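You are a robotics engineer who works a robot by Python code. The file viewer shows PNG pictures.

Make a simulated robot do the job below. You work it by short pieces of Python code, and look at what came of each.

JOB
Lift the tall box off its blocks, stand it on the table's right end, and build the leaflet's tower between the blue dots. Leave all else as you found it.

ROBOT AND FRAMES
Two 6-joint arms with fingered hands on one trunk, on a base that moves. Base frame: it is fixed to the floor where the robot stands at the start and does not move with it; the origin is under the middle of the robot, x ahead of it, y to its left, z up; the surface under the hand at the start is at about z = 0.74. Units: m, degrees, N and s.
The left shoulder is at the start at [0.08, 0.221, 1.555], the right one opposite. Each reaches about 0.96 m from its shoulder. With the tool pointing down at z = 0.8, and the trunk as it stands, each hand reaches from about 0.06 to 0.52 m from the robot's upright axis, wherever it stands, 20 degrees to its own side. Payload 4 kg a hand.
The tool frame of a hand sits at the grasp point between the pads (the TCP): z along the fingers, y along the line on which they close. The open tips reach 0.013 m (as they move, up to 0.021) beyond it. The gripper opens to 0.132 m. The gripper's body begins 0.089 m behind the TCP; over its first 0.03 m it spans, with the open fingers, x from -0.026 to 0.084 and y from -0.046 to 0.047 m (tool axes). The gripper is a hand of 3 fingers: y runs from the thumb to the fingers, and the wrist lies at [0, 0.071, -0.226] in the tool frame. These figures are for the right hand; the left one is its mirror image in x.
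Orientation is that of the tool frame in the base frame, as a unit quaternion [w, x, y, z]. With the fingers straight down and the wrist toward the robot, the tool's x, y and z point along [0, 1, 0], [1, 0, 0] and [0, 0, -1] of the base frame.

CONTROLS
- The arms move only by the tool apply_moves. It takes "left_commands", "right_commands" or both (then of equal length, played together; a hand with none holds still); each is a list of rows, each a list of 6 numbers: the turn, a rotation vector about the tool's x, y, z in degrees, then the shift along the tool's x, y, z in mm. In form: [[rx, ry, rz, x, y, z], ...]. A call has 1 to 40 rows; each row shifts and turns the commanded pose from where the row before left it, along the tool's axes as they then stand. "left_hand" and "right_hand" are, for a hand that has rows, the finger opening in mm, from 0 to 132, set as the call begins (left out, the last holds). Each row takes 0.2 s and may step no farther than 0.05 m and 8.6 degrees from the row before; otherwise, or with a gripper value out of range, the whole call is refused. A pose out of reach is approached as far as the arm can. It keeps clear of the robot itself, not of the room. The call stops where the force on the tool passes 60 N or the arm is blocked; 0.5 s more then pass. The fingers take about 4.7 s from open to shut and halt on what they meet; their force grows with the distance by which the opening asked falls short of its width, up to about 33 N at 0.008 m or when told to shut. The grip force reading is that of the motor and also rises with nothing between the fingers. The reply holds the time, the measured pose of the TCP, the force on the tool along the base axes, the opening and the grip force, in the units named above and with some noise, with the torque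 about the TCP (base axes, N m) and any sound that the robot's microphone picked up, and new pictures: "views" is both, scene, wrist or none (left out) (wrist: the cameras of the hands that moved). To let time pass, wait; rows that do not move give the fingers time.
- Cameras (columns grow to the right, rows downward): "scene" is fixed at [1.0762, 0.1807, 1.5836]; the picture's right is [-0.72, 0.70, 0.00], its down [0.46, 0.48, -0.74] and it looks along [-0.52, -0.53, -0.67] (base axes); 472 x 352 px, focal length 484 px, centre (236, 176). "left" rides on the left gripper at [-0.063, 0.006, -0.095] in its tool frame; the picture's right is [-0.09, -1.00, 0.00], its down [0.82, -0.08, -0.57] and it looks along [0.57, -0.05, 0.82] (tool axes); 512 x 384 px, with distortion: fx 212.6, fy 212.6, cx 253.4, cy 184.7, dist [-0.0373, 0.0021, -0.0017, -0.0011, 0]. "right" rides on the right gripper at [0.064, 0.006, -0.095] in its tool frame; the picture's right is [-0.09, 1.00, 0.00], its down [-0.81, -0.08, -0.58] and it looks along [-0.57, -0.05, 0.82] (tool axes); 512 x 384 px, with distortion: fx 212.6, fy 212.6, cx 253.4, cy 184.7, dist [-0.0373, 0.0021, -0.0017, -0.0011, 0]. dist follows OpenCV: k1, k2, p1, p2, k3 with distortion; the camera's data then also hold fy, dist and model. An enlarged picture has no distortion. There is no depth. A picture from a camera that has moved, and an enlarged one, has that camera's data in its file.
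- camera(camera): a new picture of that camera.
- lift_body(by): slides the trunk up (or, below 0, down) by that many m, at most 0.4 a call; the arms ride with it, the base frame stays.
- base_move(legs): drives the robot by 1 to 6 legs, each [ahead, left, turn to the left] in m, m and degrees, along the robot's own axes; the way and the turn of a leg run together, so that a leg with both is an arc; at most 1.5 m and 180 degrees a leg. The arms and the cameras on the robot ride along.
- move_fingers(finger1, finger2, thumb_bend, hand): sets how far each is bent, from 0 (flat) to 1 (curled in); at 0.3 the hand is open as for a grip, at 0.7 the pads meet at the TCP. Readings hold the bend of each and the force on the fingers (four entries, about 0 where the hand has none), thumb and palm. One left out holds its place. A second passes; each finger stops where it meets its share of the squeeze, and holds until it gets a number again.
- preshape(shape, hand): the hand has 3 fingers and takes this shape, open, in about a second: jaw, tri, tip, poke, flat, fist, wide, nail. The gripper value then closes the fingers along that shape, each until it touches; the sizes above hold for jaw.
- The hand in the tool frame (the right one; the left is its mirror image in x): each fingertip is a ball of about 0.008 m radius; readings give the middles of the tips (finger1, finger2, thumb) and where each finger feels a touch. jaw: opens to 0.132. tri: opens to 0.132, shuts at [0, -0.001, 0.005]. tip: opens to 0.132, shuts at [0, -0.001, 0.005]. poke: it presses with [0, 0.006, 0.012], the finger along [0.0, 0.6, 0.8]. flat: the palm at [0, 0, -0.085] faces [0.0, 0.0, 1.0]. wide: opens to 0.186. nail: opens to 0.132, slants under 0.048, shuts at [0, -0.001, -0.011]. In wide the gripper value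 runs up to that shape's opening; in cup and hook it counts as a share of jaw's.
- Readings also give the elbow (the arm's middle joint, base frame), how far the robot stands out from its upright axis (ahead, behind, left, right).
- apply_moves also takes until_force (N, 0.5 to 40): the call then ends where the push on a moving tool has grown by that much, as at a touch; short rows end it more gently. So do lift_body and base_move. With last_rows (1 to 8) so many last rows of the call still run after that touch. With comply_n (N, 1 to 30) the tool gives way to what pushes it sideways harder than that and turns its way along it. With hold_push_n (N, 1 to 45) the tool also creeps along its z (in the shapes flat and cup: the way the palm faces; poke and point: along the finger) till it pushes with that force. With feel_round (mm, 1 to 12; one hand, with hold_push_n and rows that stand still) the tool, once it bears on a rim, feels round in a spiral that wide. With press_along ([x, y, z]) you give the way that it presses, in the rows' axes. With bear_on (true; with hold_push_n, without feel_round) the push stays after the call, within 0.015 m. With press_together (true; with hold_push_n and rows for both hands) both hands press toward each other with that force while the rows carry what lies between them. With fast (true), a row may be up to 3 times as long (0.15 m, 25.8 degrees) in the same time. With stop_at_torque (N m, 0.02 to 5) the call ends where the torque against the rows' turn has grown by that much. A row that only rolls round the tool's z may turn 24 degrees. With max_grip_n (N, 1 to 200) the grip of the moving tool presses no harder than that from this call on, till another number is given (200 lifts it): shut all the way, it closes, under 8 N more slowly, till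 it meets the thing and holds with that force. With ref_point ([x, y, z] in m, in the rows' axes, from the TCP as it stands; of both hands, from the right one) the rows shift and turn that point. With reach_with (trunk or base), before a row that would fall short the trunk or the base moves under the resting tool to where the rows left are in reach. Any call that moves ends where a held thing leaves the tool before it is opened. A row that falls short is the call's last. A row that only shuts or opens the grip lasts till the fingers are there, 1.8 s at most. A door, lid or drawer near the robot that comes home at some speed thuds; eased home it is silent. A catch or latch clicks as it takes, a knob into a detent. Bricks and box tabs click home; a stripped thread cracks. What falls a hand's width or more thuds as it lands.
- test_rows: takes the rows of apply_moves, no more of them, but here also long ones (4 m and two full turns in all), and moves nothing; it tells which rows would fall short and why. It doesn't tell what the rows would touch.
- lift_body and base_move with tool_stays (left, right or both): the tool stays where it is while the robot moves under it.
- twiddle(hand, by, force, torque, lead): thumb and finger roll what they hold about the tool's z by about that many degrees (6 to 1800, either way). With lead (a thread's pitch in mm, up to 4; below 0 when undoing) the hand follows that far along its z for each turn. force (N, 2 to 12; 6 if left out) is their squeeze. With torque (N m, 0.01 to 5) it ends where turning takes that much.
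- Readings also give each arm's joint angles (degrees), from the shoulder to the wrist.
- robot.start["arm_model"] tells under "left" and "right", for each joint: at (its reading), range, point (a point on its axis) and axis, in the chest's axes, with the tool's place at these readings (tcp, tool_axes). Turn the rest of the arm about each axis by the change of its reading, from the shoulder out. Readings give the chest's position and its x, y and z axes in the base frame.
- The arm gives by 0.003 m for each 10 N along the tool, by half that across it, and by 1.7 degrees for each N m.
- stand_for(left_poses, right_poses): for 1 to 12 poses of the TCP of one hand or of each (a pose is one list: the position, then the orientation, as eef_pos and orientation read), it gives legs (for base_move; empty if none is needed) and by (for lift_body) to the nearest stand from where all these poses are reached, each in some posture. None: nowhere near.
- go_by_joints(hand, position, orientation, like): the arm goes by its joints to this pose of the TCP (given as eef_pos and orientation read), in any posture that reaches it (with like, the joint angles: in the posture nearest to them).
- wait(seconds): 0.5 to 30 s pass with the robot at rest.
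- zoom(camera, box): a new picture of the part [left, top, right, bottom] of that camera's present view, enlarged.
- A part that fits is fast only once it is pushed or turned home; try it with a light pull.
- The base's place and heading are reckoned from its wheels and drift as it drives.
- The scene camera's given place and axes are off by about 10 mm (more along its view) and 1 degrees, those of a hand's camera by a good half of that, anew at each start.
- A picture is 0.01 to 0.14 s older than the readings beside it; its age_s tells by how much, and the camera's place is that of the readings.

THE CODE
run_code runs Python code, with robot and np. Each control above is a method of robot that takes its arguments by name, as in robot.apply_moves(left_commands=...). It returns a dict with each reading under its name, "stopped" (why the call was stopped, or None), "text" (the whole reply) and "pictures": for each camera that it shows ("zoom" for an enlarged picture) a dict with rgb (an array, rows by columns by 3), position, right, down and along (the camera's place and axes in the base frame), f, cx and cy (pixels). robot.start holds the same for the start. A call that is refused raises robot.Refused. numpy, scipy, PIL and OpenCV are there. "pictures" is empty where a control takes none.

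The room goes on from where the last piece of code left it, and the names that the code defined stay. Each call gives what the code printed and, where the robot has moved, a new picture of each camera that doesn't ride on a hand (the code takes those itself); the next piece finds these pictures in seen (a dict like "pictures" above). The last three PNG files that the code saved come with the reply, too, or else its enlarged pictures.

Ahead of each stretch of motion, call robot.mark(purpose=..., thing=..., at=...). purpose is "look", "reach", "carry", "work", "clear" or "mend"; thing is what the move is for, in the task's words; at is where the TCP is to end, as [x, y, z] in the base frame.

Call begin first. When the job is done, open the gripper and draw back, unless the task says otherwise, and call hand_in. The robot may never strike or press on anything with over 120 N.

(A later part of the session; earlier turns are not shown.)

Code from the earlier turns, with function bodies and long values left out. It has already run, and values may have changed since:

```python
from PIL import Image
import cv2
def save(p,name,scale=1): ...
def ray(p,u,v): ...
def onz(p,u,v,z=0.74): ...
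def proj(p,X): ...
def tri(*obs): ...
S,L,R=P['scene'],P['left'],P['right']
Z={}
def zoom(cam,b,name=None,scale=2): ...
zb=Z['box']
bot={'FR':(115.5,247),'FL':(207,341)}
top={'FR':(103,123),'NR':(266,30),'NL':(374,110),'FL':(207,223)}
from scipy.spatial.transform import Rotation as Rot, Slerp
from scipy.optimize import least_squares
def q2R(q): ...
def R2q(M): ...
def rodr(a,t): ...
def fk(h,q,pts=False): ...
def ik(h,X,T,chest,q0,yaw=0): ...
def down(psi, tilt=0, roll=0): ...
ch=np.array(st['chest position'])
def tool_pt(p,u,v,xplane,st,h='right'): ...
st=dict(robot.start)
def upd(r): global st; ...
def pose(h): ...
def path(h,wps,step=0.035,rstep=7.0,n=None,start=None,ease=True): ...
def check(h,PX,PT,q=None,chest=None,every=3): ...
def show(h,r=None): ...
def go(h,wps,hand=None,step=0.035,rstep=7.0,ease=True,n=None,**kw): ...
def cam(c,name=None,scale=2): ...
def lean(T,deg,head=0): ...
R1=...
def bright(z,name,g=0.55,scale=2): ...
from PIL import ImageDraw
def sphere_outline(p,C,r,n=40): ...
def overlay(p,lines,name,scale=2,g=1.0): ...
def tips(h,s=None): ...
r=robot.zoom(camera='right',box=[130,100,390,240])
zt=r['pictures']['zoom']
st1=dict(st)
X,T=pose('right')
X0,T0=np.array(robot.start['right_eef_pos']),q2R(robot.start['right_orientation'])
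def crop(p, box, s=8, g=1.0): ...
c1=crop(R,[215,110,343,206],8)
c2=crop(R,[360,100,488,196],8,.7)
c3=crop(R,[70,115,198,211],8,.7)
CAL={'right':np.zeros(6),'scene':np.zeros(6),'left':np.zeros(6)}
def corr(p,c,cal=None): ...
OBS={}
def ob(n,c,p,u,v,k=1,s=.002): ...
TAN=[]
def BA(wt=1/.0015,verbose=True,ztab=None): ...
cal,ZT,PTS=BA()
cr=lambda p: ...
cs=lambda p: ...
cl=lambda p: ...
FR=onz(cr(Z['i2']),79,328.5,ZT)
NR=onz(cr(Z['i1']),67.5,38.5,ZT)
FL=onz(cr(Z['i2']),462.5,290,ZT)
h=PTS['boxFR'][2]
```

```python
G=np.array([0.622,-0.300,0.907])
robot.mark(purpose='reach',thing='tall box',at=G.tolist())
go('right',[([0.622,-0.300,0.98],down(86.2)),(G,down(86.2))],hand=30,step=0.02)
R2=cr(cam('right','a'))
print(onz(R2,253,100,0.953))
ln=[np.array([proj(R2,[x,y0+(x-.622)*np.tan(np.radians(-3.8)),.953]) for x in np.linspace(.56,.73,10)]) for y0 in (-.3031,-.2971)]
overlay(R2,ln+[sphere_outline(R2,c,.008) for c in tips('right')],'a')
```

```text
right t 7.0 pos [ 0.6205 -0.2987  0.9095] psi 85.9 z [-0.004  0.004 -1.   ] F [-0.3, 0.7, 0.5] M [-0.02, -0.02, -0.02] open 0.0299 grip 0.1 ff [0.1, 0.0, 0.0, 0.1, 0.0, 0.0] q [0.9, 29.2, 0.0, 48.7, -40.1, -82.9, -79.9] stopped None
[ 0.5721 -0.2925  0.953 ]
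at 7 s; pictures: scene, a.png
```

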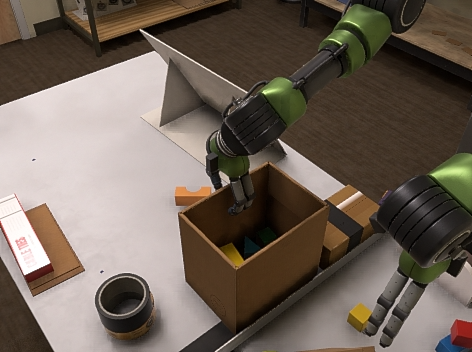

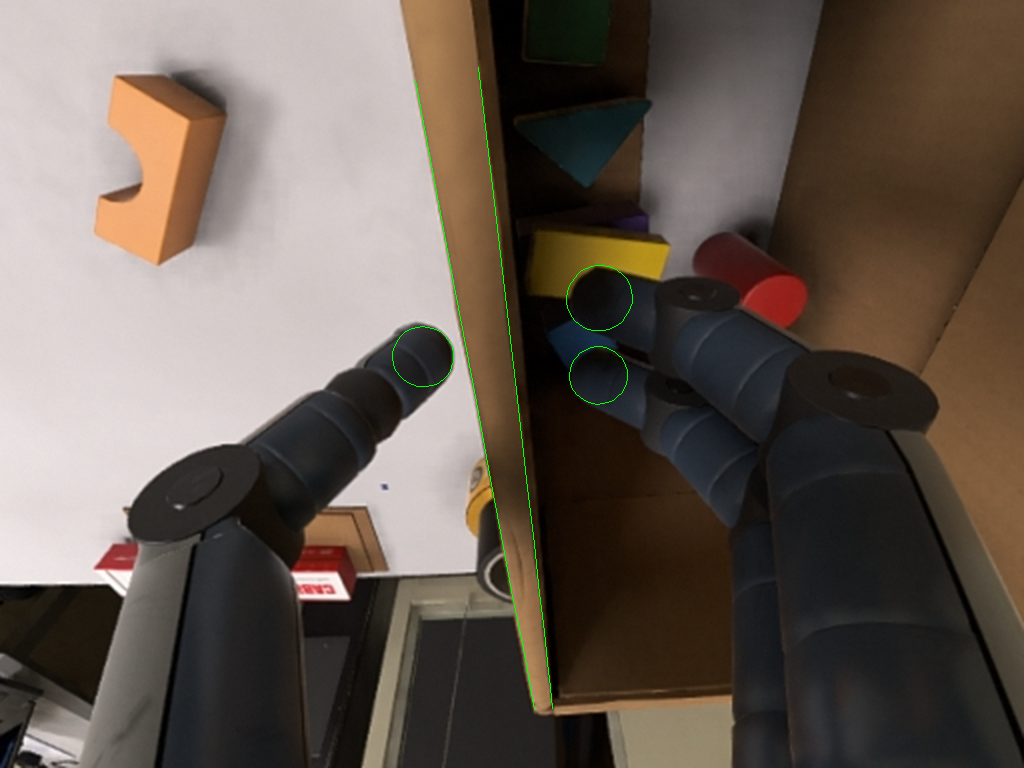

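```python
Sb0=zoom('scene',[160,145,345,340])
r=upd(robot.apply_moves(right_commands=[[0,0,0,0,0,0]],right_hand=0));show('right');print(st['right_fingertips'])
if st['right_grasp_force']<20:
    r=upd(robot.apply_moves(right_commands=[[0]*6]*2));show('right');print(st['right_fingertips'])
R3=cr(cam('right','a'))
```

```text
right t 8.7 pos [ 0.6202 -0.2988  0.9094] psi 85.9 z [-0.004  0.004 -1.   ] F [-0.8, -0.1, 0.5] M [0.07, -0.03, -0.03] open 0.002 grip 32.8 ff [14.9, 15.0, 0.0, 0.0, 29.8, 0.1] q [0.9, 29.1, 0.0, 48.9, -40.1, -82.9, -79.9] stopped None
[[0.0119, 0.0098, 0.0052], [-0.0113, 0.0097, 0.0053], [0.0, -0.008, 0.0024]]
at 9 s; pictures: scene, a.png
```

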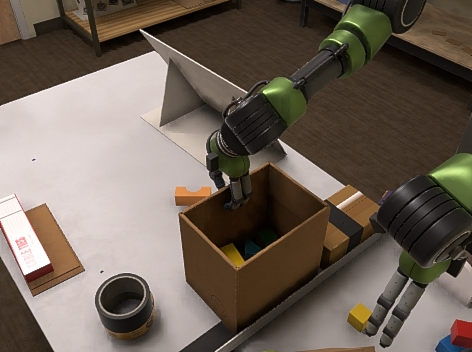

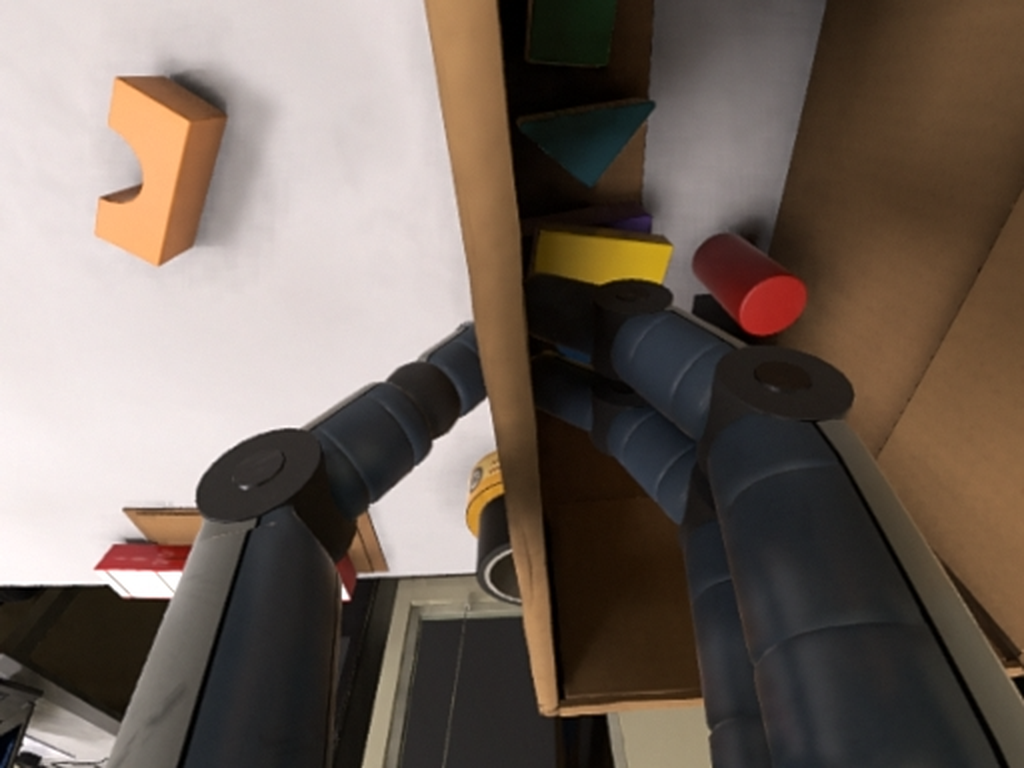

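```python
Sb1=cs(zoom('scene',[160,145,345,340]))
robot.mark(purpose='carry',thing='tall box',at=[0.62,-0.299,1.03])
r=upd(robot.apply_moves(right_commands=[[0,0,0,0,0,-2.5]]*2));show('right');print(st['right_fingertips'])
R4=cr(cam('right','a'))
Sb2=cs(zoom('scene',[160,145,345,340],'b'))
def track(p0,p1,uvs,win=21):
    a=cv2.cvtColor(np.asarray(p0['rgb']),cv2.COLOR_RGB2GRAY);b=cv2.cvtColor(np.asarray(p1['rgb']),cv2.COLOR_RGB2GRAY)
    u=np.array(uvs,np.float32).reshape(-1,1,2)
    v,_,_=cv2.calcOpticalFlowPyrLK(a,b,u,None,winSize=(win,win),maxLevel=2);return v.reshape(-1,2)
uvs=[top['FR'],top['NR'],top['NL'],top['FL'],bot['FR'],(172,288)]
print(track(Sb1,Sb2,uvs,15)-np.array(uvs))
```

```text
right t 9.4 pos [ 0.6202 -0.2999  0.9128] psi 85.9 z [-0.004  0.006 -1.   ] F [-0.6, 1.2, -0.4] M [0.04, -0.01, -0.03] open 0.0025 grip 32.9 ff [15.8, 15.8, 0.0, 0.0, 31.1, 0.0] q [1.0, 28.8, 0.0, 50.0, -40.0, -83.4, -80.5] stopped None
[[0.0119, 0.0098, 0.0052], [-0.0113, 0.0097, 0.0053], [0.0, -0.008, 0.0024]]
[[ 0.0485 -1.4586]
 [ 0.2857 -1.9923]
 [ 0.444   0.3047]
 [ 0.9157  0.9253]
 [-2.0468 -3.2907]
 [-0.5369 -0.6435]]
at 9 s; pictures: scene, a.png, b.png
```

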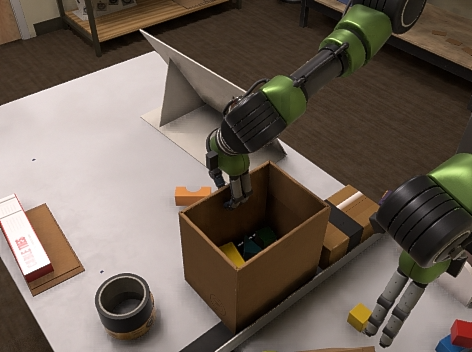

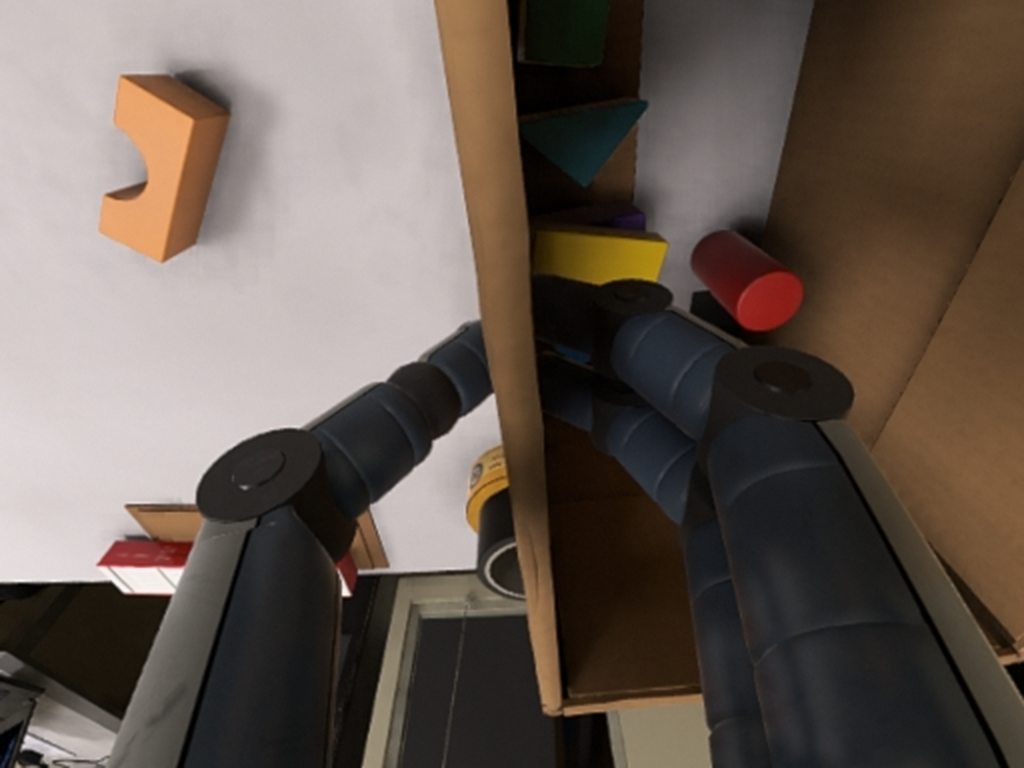

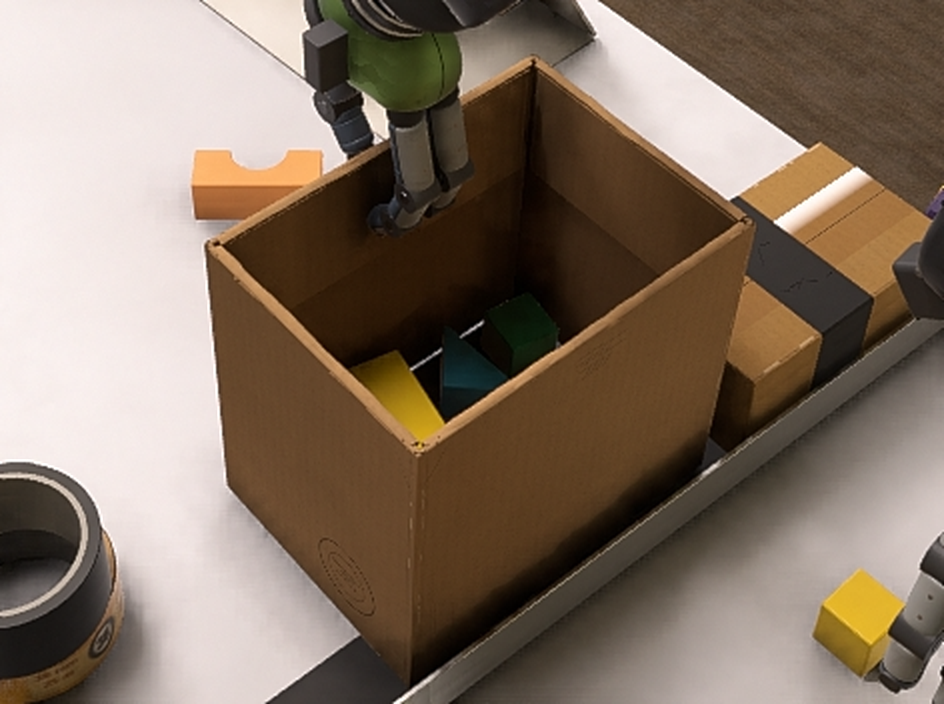

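```python
zbc=cs(zb);HB=PTS['boxFR'][2]
BM={k:onz(zbc,*uv,HB) for k,uv in top.items()}
BM['bFR']=onz(zbc,*bot['FR'],ZT)
o,d=ray(zbc,172,288);nrm=np.cross(BM['FL']-BM['FR'],[0,0,1]);BM['logo']=o+d*((BM['FR']-o)@nrm)/(d@nrm)
print(BM)
keys=['FR','NR','NL','FL','bFR','logo'];BP=np.array([BM[k] for k in keys])
G0=np.array([0.6202,-0.3000,0.9054])
bx=np.zeros(6)
def boxT(x,Pn): return (np.array(Pn)-G0)@Rot.from_rotvec(x[3:]).as_matrix().T+G0+x[:3]
def boxpose(name=None,use=(0,1,2,3,4,5),guess=None,box=[150,110,375,345]):
    global bx
    p=cs(zoom('scene',box))
    X,T=pose('right');g=X+T@[0,0.001,0.004]
    x=bx.copy();x[:3]=g-G0
    if guess is not None: x[3]=np.radians(guess)
    s=zbc['f']/p['f']
    b=cv2.resize(np.asarray(p['rgb']),None,fx=s*2,fy=s*2,interpolation=cv2.INTER_CUBIC);a=cv2.resize(np.asarray(zb['rgb']),None,fx=2,fy=2,interpolation=cv2.INTER_CUBIC)
    uv=[];sc=[]
    for i in use:
        u0=proj(zbc,BP[i])*2;u1=proj(p,boxT(x,BP[i]))*s*2
        tm=cv2.getRectSubPix(a,(25,25),tuple(map(float,u0-.5)));im=cv2.getRectSubPix(b,(105,105),tuple(map(float,u1-.5)))
        m=cv2.matchTemplate(im,tm,cv2.TM_CCOEFF_NORMED);j=np.unravel_index(m.argmax(),m.shape)
        uv.append((u1+[j[1]-40,j[0]-40])/s/2);sc.append(m.max())
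    def f(x): return np.r_[np.ravel([proj(p,boxT(x,BP[i]))-u for i,u in zip(use,uv)])/.4,(x[:3]-(g-G0))/.002]
    so=least_squares(f,x,loss='cauchy',f_scale=2,x_scale=.01);bx=so.x
    print('box shift',bx[:3]*1000,'rot',np.degrees(bx[3:]).round(1),'res',(so.fun[:-3]*.4).round(1),np.round(sc,2))
    print(' hinge',boxT(bx,(FR+NR)/2)-(FR+NR)/2,'left bottom',boxT(bx,FL-[.06,0,0])-(FL-[.06,0,0]))
    if name: overlay(p,[[proj(p,boxT(bx,BM[k])) for k in ('bFR','FR','NR','NL','FL','FR')]],name)
boxpose('a')
ct=onz(cr(Z['i2']),451,198,ZT+.064);print('cyl',ct,onz(cr(Z['i2']),403,140,ZT),tri((cr(Z['i2']),451,198),(R3,387,152)))
print('flap',onz(cr(Z['i1']),352,30,ZT+.003),onz(cr(Z['i1']),80,64,ZT+.003),onz(cr(Z['i2']),260,299,ZT+.003))
for a in (10,20,30,40):
    for X in ([0.62,-0.3,0.92],[0.62,-0.36,1.0],[0.62,-0.4,1.1]):
        q,e=ik('right',X,lean(down(86),a,86),np.array(st['chest position']),st['right_joint angles']);print(a,X,q.round(0),round(e,1))
```

```text
{'FR': array([ 0.7315, -0.309 ,  0.9534]), 'NR': array([ 0.5131, -0.2944,  0.9534]), 'NL': array([ 0.5244, -0.1364,  0.9534]), 'FL': array([ 0.7415, -0.1524,  0.9534]), 'bFR': array([ 0.7329, -0.3073,  0.7506]), 'logo': array([ 0.7381, -0.2058,  0.7873])}
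box shift [0.679  1.5571 3.9866] rot [-1.4  0.2  0.1] res [ 0.   0.1  0.  -0.1 -0.1  0.1  0.  -0.1  0.   0.1 -0.  -0.2] [0.98 0.83 0.95 0.95 0.99 0.55]
 hinge [ 0.0002 -0.0023  0.004 ] left bottom [-0.0001 -0.0022  0.0001]
cyl [ 0.6749 -0.1741  0.8146] [ 0.675  -0.1734  0.7506] (array([ 0.6763, -0.1727,  0.8103]), array([0.0004, 0.0004]))
flap [ 0.5263 -0.217   0.7536] [ 0.521  -0.2888  0.7536] [ 0.7279 -0.2307  0.7536]
10 [0.62, -0.3, 0.92] [  5.  28.   0.  53. -30. -82. -87.] 0.0
10 [0.62, -0.36, 1.0] [ 11.  28.   0.  67. -30. -91. -99.] 0.0
10 [0.62, -0.4, 1.1] [  15.   31.    0.   78.  -30. -101. -110.] 0.0
20 [0.62, -0.3, 0.92] [ 10.  29.   0.  52. -20. -80. -92.] 0.0
20 [0.62, -0.36, 1.0] [  16.   29.    0.   65.  -20.  -90. -102.] 0.0
20 [0.62, -0.4, 1.1] [  19.   33.    0.   76.  -20. -102. -111.] 0.0
30 [0.62, -0.3, 0.92] [ 14.  30.   0.  48. -10. -78. -98.] 0.0
30 [0.62, -0.36, 1.0] [  20.   31.    0.   61.  -10.  -90. -106.] 0.0
30 [0.62, -0.4, 1.1] [  23.   35.    0.   72.  -10. -103. -112.] 0.0
40 [0.62, -0.3, 0.92] [  18.   34.    0.   40.   -0.  -74. -104.] 0.0
40 [0.62, -0.36, 1.0] [  23.   34.    0.   54.   -0.  -88. -109.] 0.0
40 [0.62, -0.4, 1.1] [  27.   37.    0.   66.   -0. -103. -113.] 0.0
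at 9 s; pictures: a.png
```

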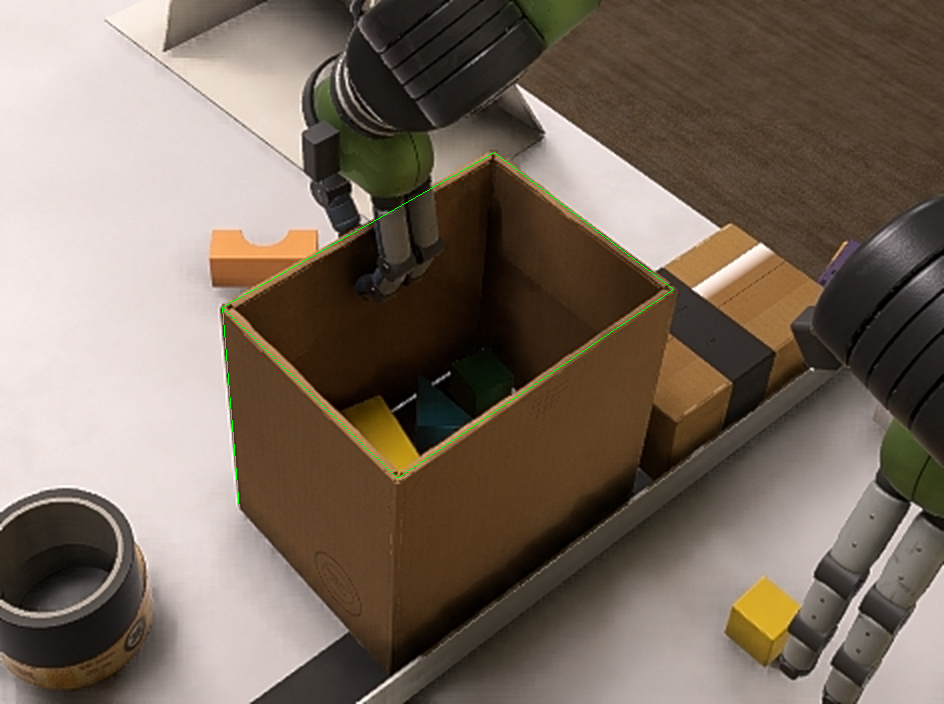

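```python
def bstep(dy,dz,roll,n=4,dx=0):
    X,T=pose('right');g=X+T@[0,0.001,0.004]
    ey=np.array([np.cos(np.radians(86.2)),np.sin(np.radians(86.2)),0]);ex=np.array([ey[1],-ey[0],0])
    T2=lean(T,roll,86.2);g2=g+ey*dy/1000+ex*dx/1000+[0,0,dz/1000]
    go('right',[(g2-T2@[0,0.001,0.004],T2)],n=n);print(st['right_fingertips'])
bstep(0,1,10,5)
boxpose('a');R5=cr(cam('right','b'))
```

```text
right t 10.8 pos [ 0.6202 -0.3014  0.9149] psi 86.3 z [ 0.007  0.171 -0.985] F [0.4, 0.3, -1.2] M [-0.04, -0.01, 0.02] open 0.0033 grip 32.8 ff [16.3, 16.6, 0.1, 0.1, 33.2, 0.0] q [5.2, 28.1, 0.0, 53.0, -30.3, -81.6, -86.9] stopped None
[[0.012, 0.0107, 0.0036], [-0.0131, 0.0102, 0.0045], [-0.0003, -0.0075, 0.0021]]
box shift [0.7267 1.6388 5.7119] rot [-2.1  0.2  0.4] res [ 0.1  0.2  0.1 -0.1 -0.   0.   0.  -0.1  0.1  0.2 -0.2 -0.4] [0.97 0.93 0.96 0.93 0.99 0.65]
 hinge [ 0.0002 -0.0041  0.0057] left bottom [-0.0008 -0.0038  0.    ]
at 11 s; pictures: scene, a.png, b.png
```

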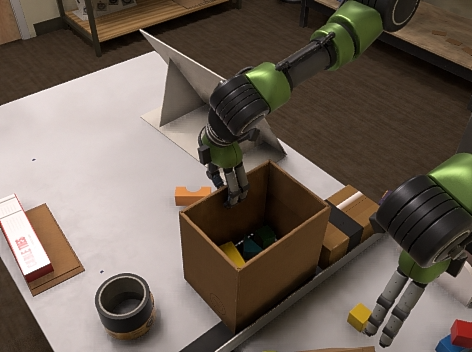

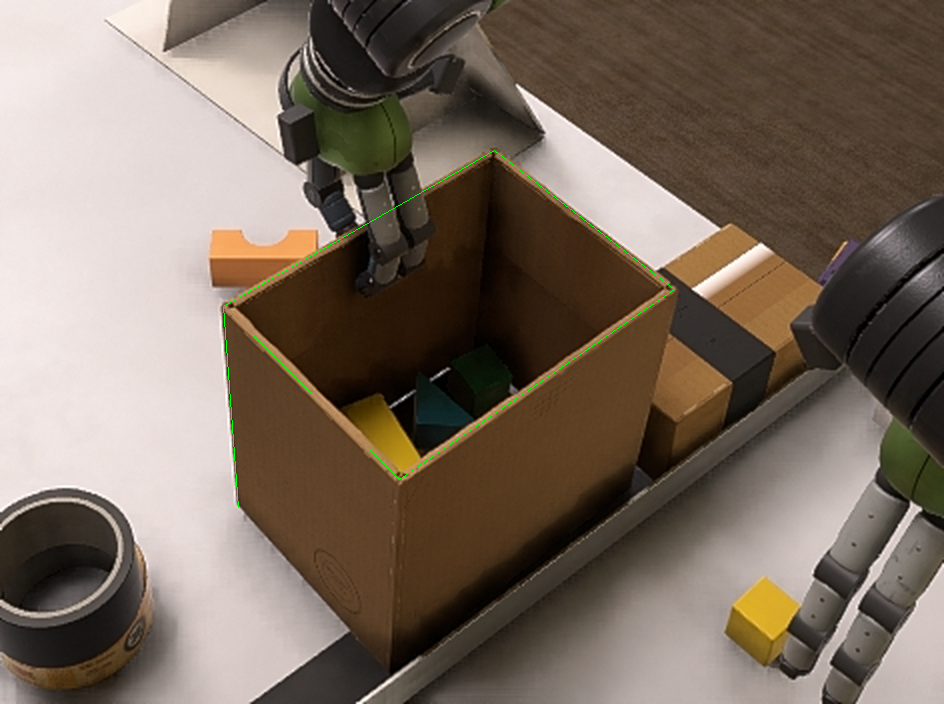

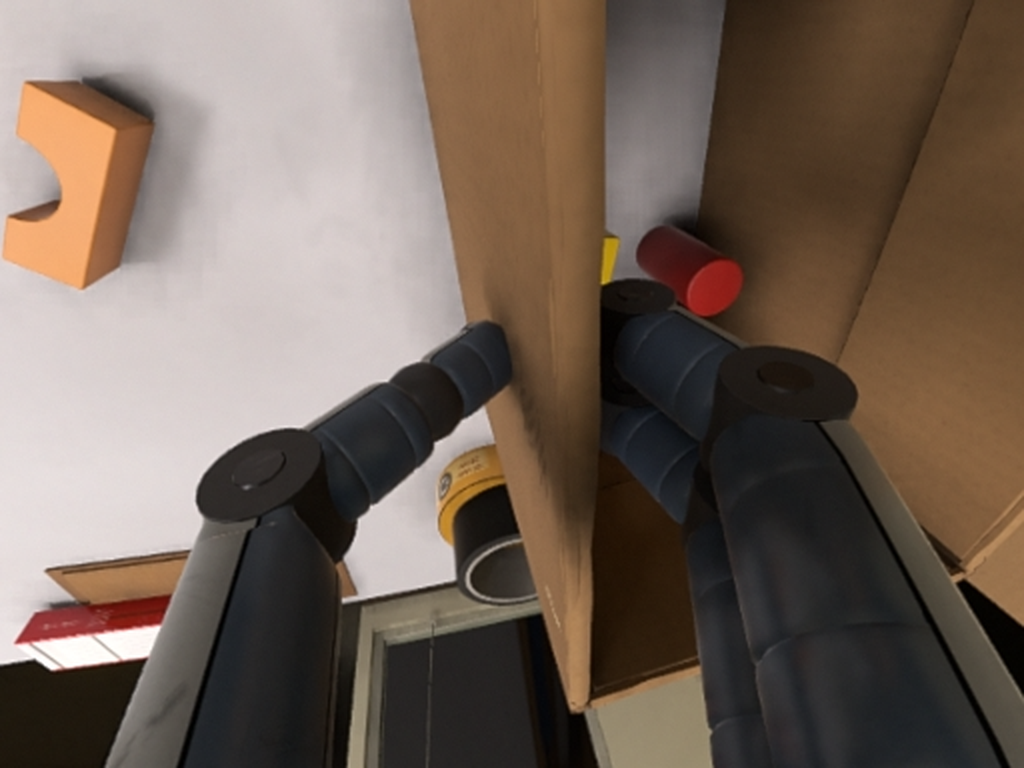

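```python
bstep(4,0,14,6)
boxpose('a');R6=cr(cam('right','b'))
```

```text
right t 12.3 pos [ 0.6193 -0.2981  0.9139] psi 86.2 z [ 0.021  0.401 -0.916] F [0.0, -0.1, -3.0] M [-0.15, 0.02, -0.02] open 0.0033 grip 32.9 ff [18.1, 18.2, 0.1, 0.1, 36.6, 0.0] q [10.9, 28.8, 0.0, 52.0, -16.5, -79.1, -94.3] stopped None
[[0.012, 0.0107, 0.0036], [-0.0131, 0.0102, 0.0045], [-0.0003, -0.0075, 0.0021]]
box shift [0.4399 5.3507 6.6954] rot [ 2.6 -0.2 -0.3] res [-0.1 -0.   0.3  0.3 -1.1 -9.7  0.1  0.   0.  -0.1  0.1 -0. ] [0.95 0.94 0.58 0.96 0.99 0.58]
 hinge [0.0009 0.0125 0.0069] left bottom [0.0018 0.012  0.014 ]
at 12 s; pictures: scene, a.png, b.png
```

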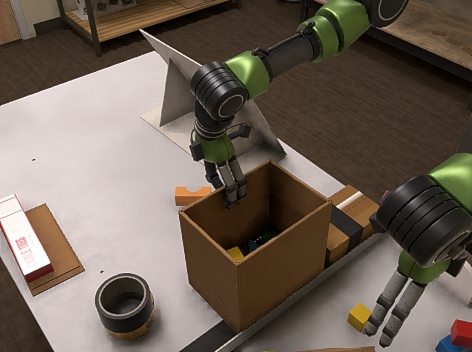

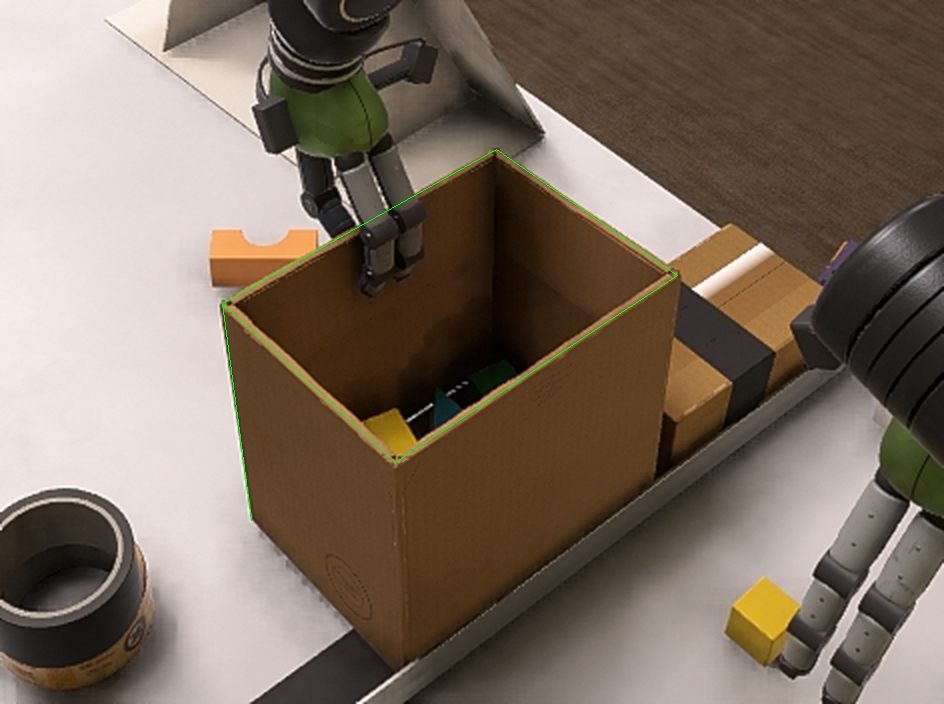

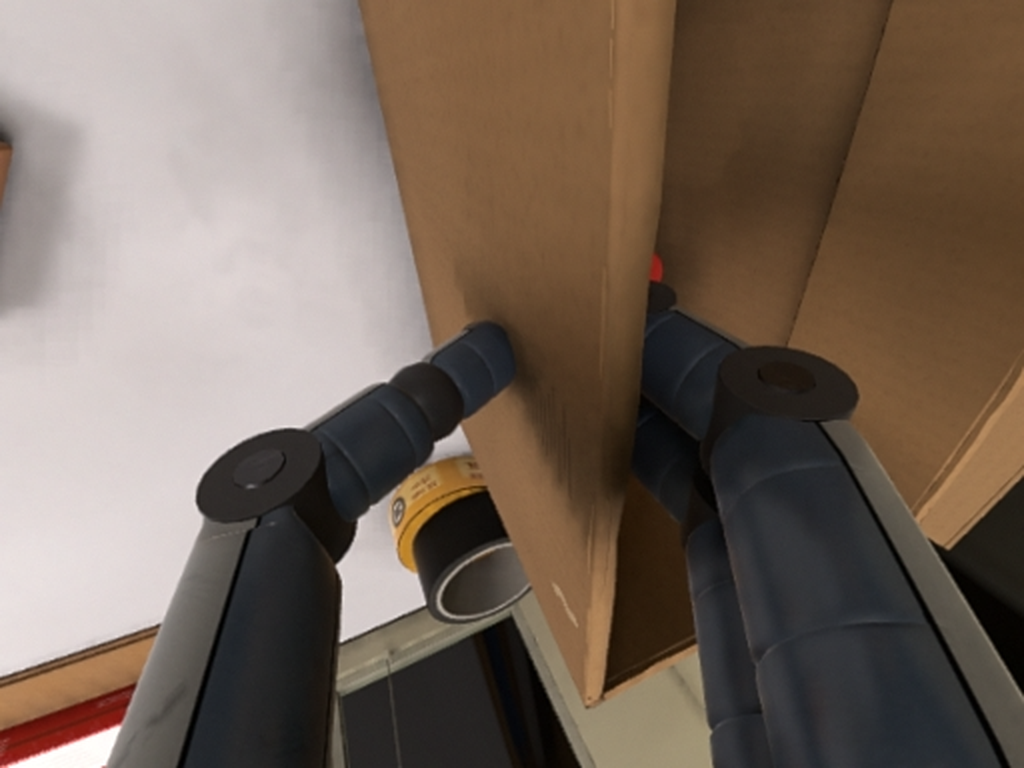

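```python
bstep(-19,20,4,8)
boxpose('a',guess=6);R7=cr(cam('right','b'))
```

```text
right t 14.1 pos [ 0.6197 -0.3177  0.9337] psi 86.1 z [ 0.025  0.469 -0.883] F [0.0, 0.8, -2.8] M [-0.12, -0.01, -0.01] open 0.0033 grip 32.8 ff [17.4, 17.7, 0.0, 0.0, 35.4, 0.0] q [14.7, 29.2, 0.0, 54.1, -11.9, -81.3, -99.4] stopped None
[[0.012, 0.0107, 0.0036], [-0.0131, 0.0102, 0.0045], [-0.0003, -0.0075, 0.0021]]
box shift [ -0.91   -13.3706  25.8528] rot [ 8.1 -0.5 -0.2] res [  0.1   0.1 -13.5  12.   -7.3 -17.   -0.   -0.1   0.   -0.2 -12.2   4. ] [0.94 0.45 0.47 0.64 0.99 0.47]
 hinge [0.0005 0.0085 0.0277] left bottom [0.001  0.0067 0.0492]
at 14 s; pictures: scene, a.png, b.png
```

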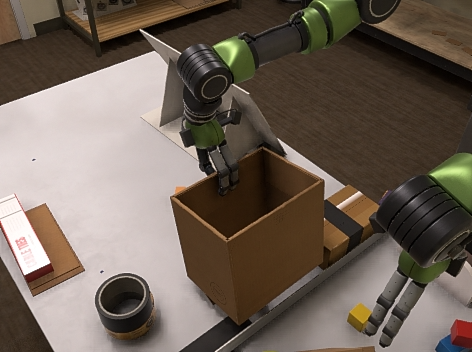

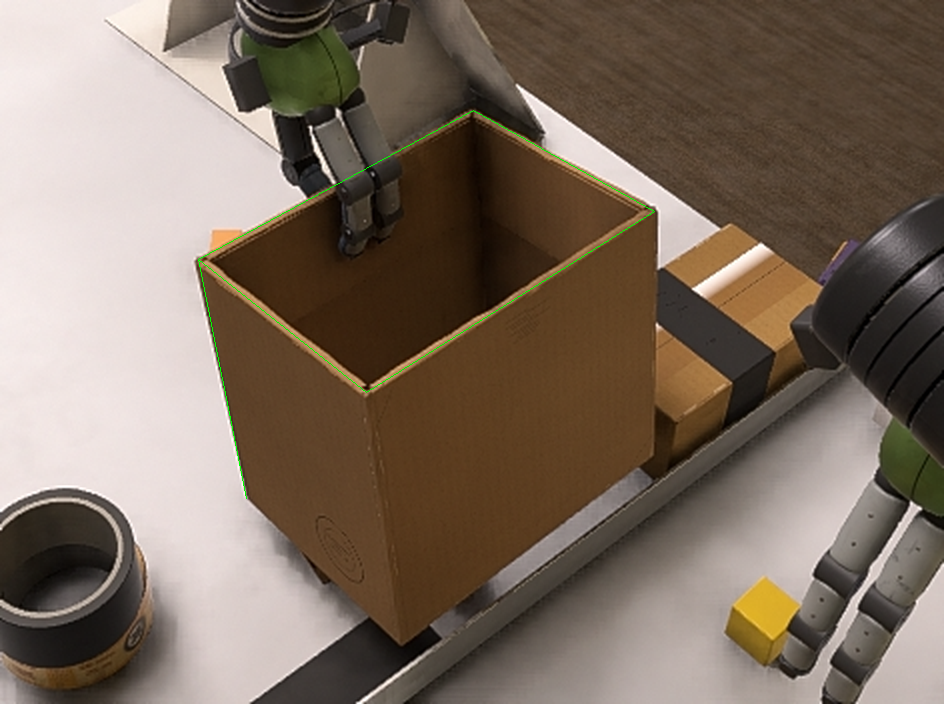

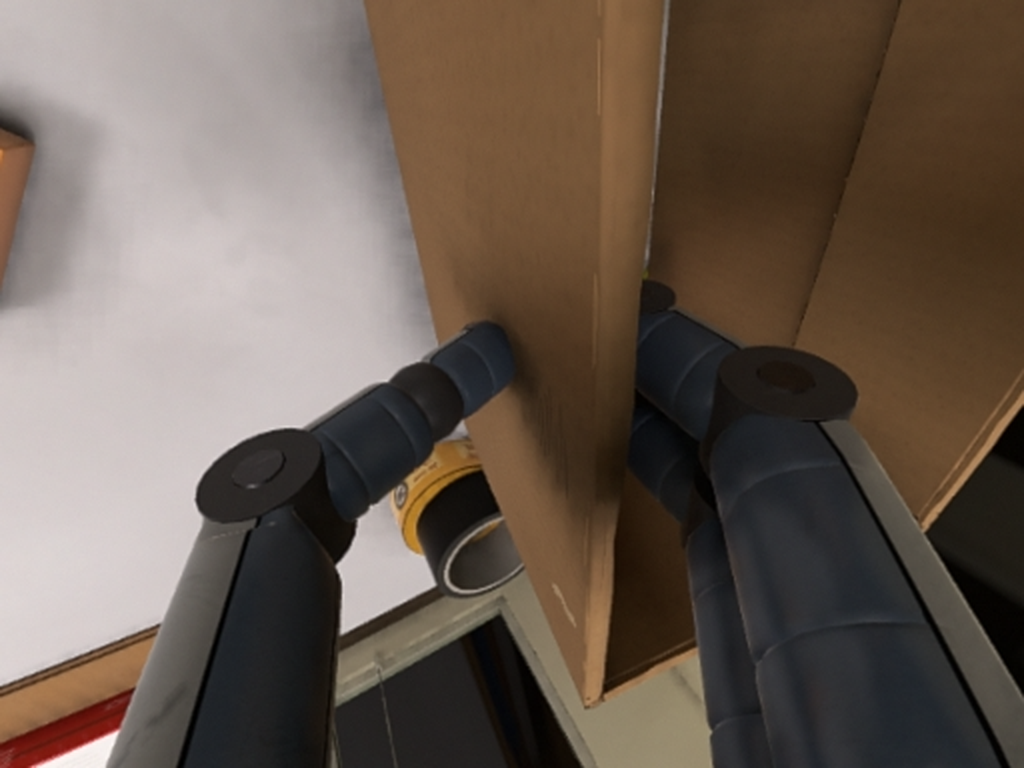

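```python
X,T=pose('right');ey=np.array([np.cos(np.radians(86.2)),np.sin(np.radians(86.2)),0]);ex=np.array([ey[1],-ey[0],0]);ez=np.array([0,0,1.])
go('right',[(X-ey*.007+ez*.018,T),(X-ey*.03+ez*.021,T)],step=.004)
boxpose('a',use=(0,3,4));R8=cr(cam('right','b'));zoom('scene',[160,240,300,345],'c')
```

```text
right t 17.2 pos [ 0.6179 -0.3479  0.955 ] psi 86.0 z [ 0.028  0.469 -0.883] F [-0.3, -0.4, -1.0] M [-0.12, 0.0, 0.03] open 0.0024 grip 33.2 ff [17.0, 17.2, 0.1, 0.0, 34.2, 0.0] q [17.7, 29.7, 0.0, 56.8, -11.7, -83.8, -103.0] stopped None
box shift [ -2.7014 -43.0652  45.2658] rot [10.2 -0.6  0.2] res [-0.1 -0.   0.  -0.   0.  -0. ] [0.93 0.6  0.97]
 hinge [-0.0011 -0.0157  0.0481] left bottom [-0.0017 -0.0179  0.0751]
at 17 s; pictures: scene, a.png, b.png, c.png
```

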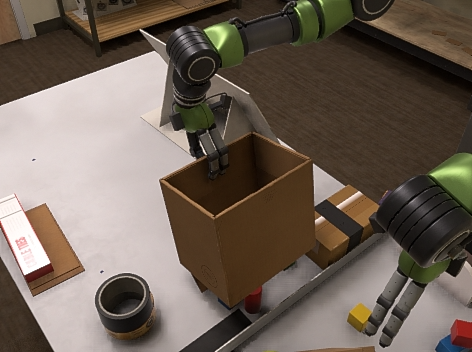

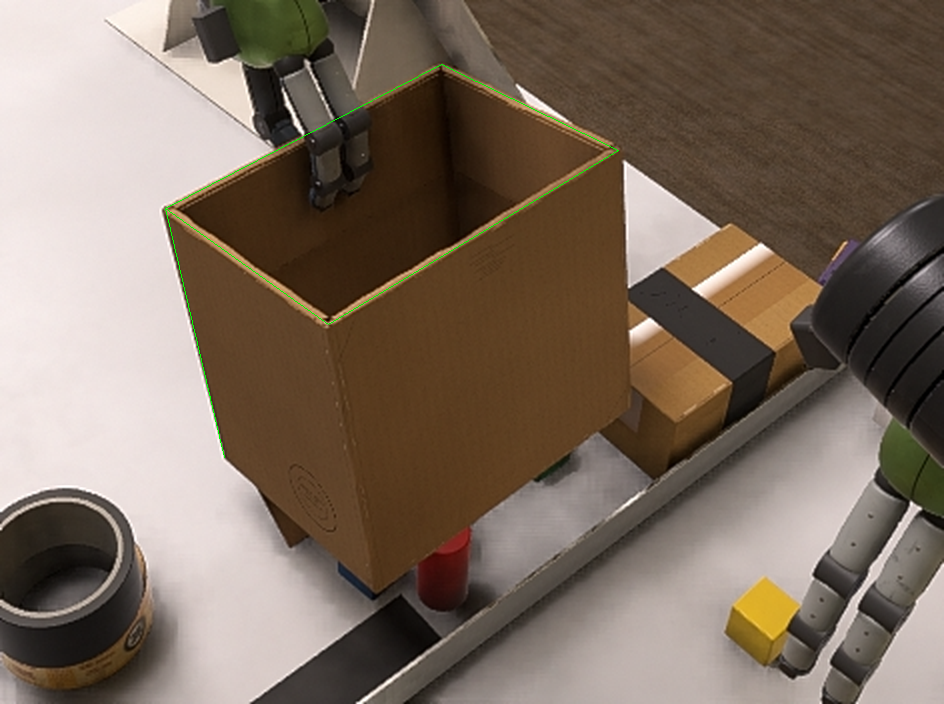

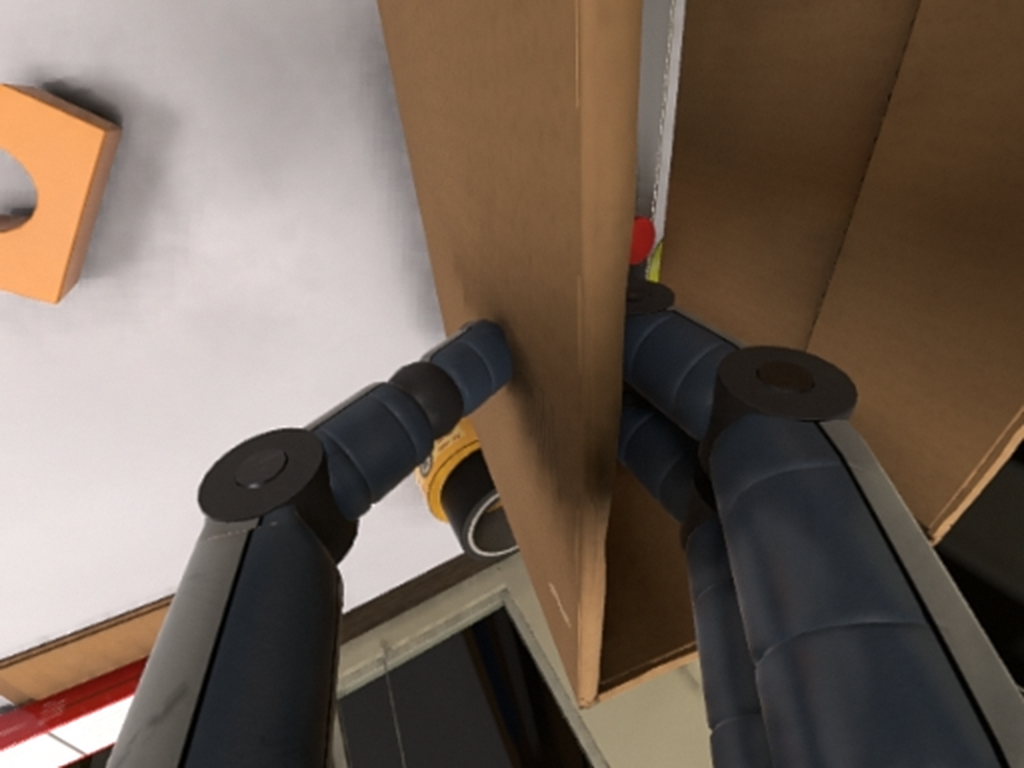

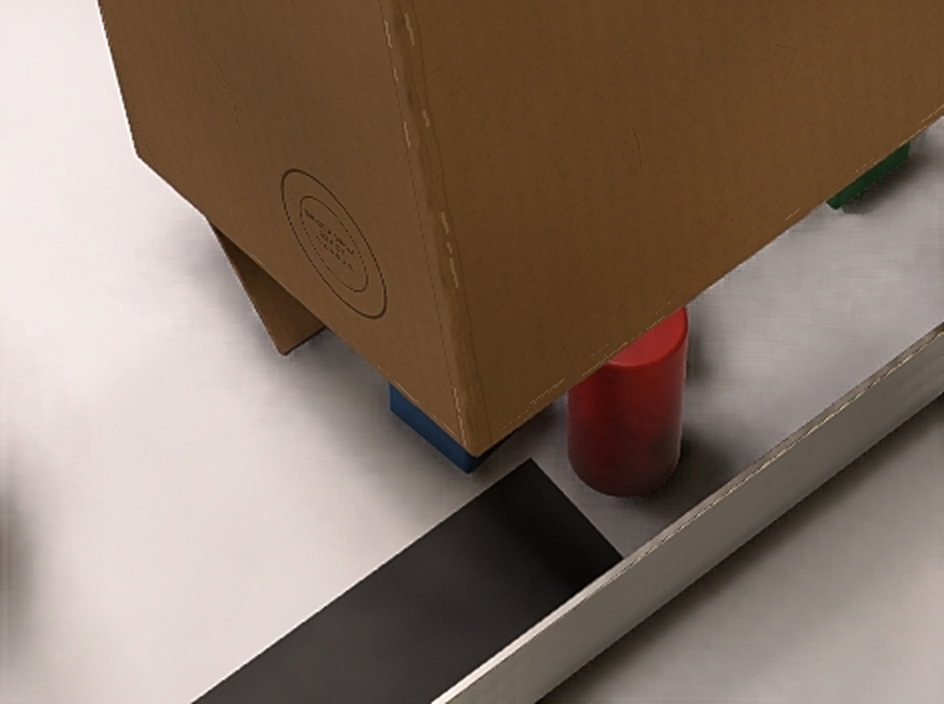

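```python
X,T=pose('right')
Tl=lean(down(86),19,86)
robot.mark(purpose='carry',thing='tall box',at=(X-ey*.04+ez*.115).tolist())
go('right',[(X-ey*.035+ez*.006,T),(X-ey*.04+ez*.04,lean(down(86),26,86)),(X-ey*.04+ez*.115,Tl)],step=.009)
boxpose('a',use=(0,1,2,3,4),guess=1,box=[110,60,375,345]);zoom('scene',[200,235,320,325],'c')
R9=cr(cam('right','b'))
print('edge',onz(cr(R),195,335,ZT),onz(cr(R),385,332,ZT),onz(cs(S),0,106,ZT),onz(cs(S),150,52,ZT),'clamp',onz(cr(R),338,334,ZT))
print('front',onz(cr(R),0,72,ZT),onz(cr(R),50,153,ZT),onz(cs(S),290,142,ZT),onz(cs(S),345,184,ZT))
for by in (-.5,-.6,-.7,-.8):
  for X in ([0.55,-1.12,0.905],[0.55,-1.06,1.06]):
    q,e=ik('right',X,Tl,ch+[by*.06,by,0],[30,30,0,50,-20,-80,-110]);print(by,X,q.round(0),round(e,1))
```

```text
right t 21.5 pos [ 0.615  -0.3883  1.0688] psi 85.9 z [ 0.022  0.329 -0.944] F [-0.1, 0.2, -0.6] M [-0.12, 0.0, -0.01] open 0.0025 grip 33.0 ff [17.4, 17.3, 0.0, 0.0, 35.1, 0.1] q [18.2, 29.7, 0.0, 76.7, -20.5, -100.3, -109.0] stopped None
box shift [ -5.1079 -83.6228 156.7286] rot [ 9.3 -0.6 -1.4] res [ 0.2  0.4  2.7 -0.1 -9.2 -0.3 -0.  -0.  -0.6 -0.1] [0.9  0.5  0.55 0.42 0.97]
 hinge [-0.003  -0.0588  0.1591] left bottom [ 0.0005 -0.0622  0.1836]
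edge [ 0.2942 -1.1348  0.7506] [ 0.9408 -1.1988  0.7506] [ 0.731  -1.1765  0.7506] [ 0.2038 -1.1398  0.7506] clamp [ 0.7776 -1.1858  0.7506]
front [ 0.258  -0.3361  0.7506] [ 0.2522 -0.4473  0.7506] [ 0.2296 -0.4643  0.7506] [ 0.2571 -0.2578  0.7506]
-0.5 [0.55, -1.12, 0.905] [  39.   50.    0.   12.  -25.  -45. -109.] 29.8
-0.5 [0.55, -1.06, 1.06] [  35.   38.    0.   59.  -18.  -87. -122.] 0.0
-0.6 [0.55, -1.12, 0.905] [  31.   49.    0.   12.  -23.  -54. -104.] 0.5
-0.6 [0.55, -1.06, 1.06] [  26.   30.    0.   74.  -20.  -96. -115.] 0.0
-0.7 [0.55, -1.12, 0.905] [  22.   31.    0.   46.  -21.  -72. -102.] 0.0
-0.7 [0.55, -1.06, 1.06] [  16.   25.    0.   82.  -21. -102. -107.] 0.0
-0.8 [0.55, -1.12, 0.905] [ 12.  26.   0.  55. -21. -79. -94.] 0.0
-0.8 [0.55, -1.06, 1.06] [   5.   23.    0.   85.  -22. -107.  -98.] 0.0
at 22 s; pictures: scene, a.png, c.png, b.png
```

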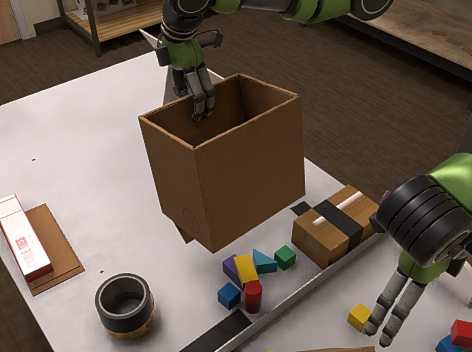

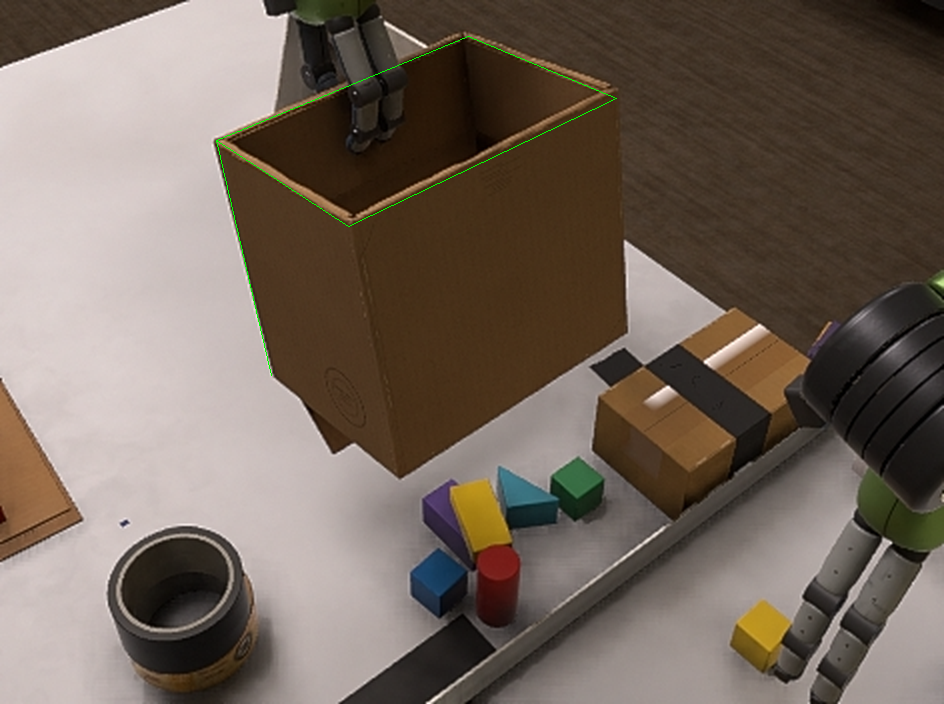

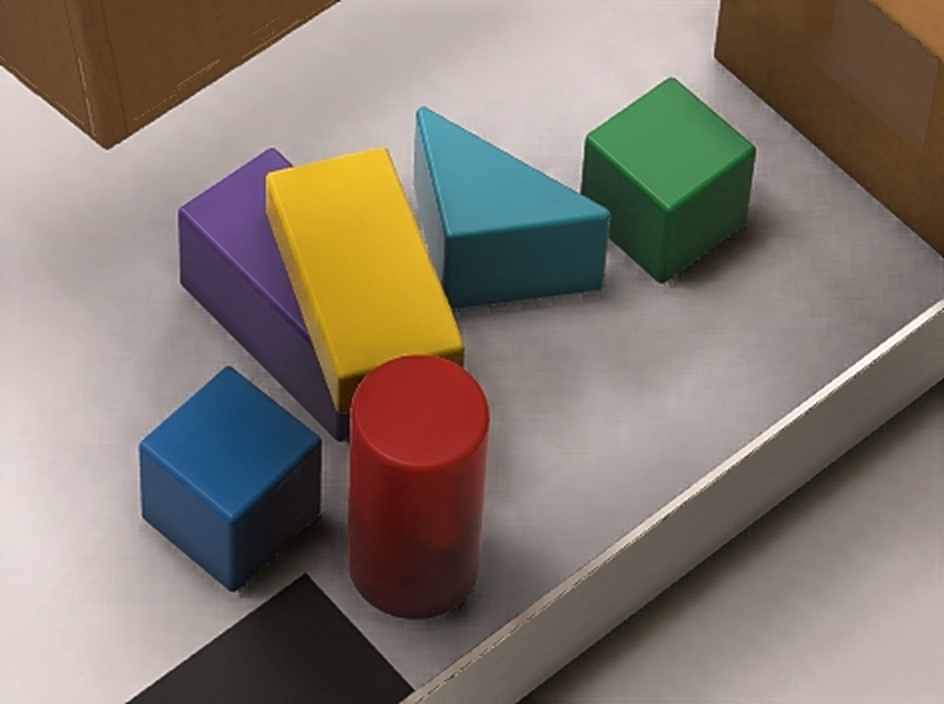

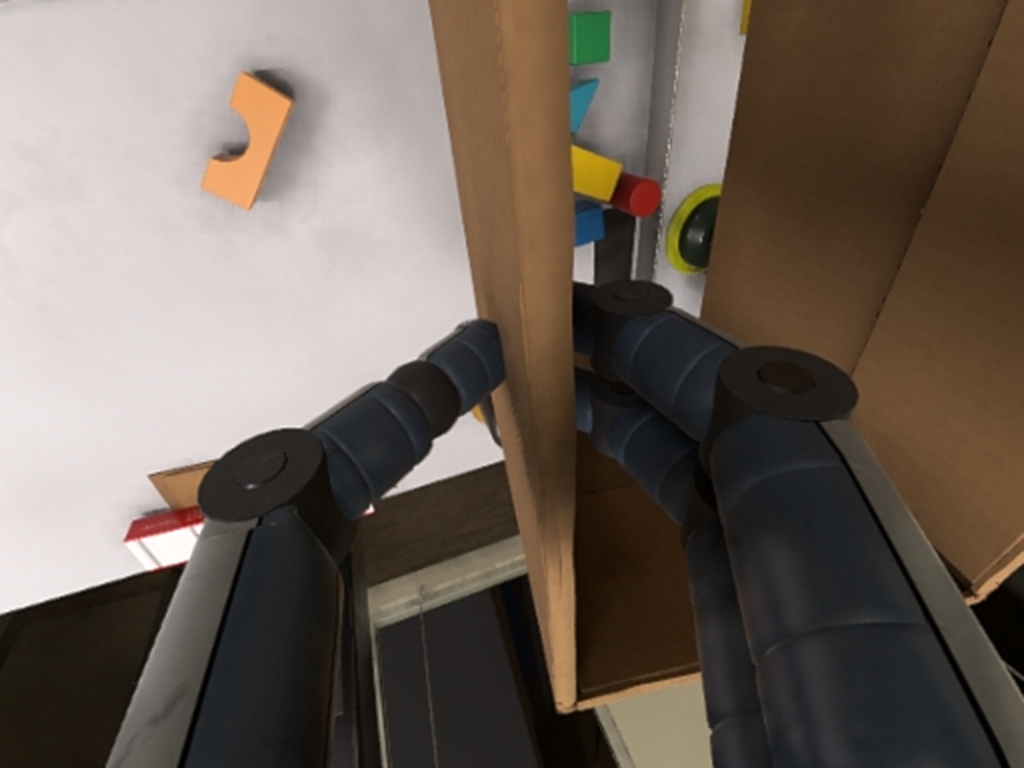

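```python
Z['blk']=cs(zoom('scene',[210,240,305,316]))
zc=cs(zoom('scene',[340,100,472,230],'a'))
o,d=ray(cs(S),386,193)
for y in (-0.09,-0.11,-0.13): print(o+d*(y-o[1])/d[1])
print('lying box corner',tri((L,221,28),(cr(R1),462,101)),tri((L,221,28),(cs(S),375,347)))
print('far clamp',tri((cr(R1),312,240),(cr(R1),312,240.1))[0] if False else '', onz(cr(R1),312,235,ZT))
zoom('left',[380,0,512,200],'b')
```

```text
[ 0.4055 -0.09    0.9386]
[ 0.3558 -0.11    0.8908]
[ 0.3061 -0.13    0.8431]
lying box corner (array([0.6674, 0.0129, 0.8215]), array([0.0056, 0.0056])) (array([0.6507, 0.0392, 0.8722]), array([0.0243, 0.0243]))
far clamp  [ 0.9965 -0.1852  0.7506]
at 22 s; pictures: a.png, b.png
```

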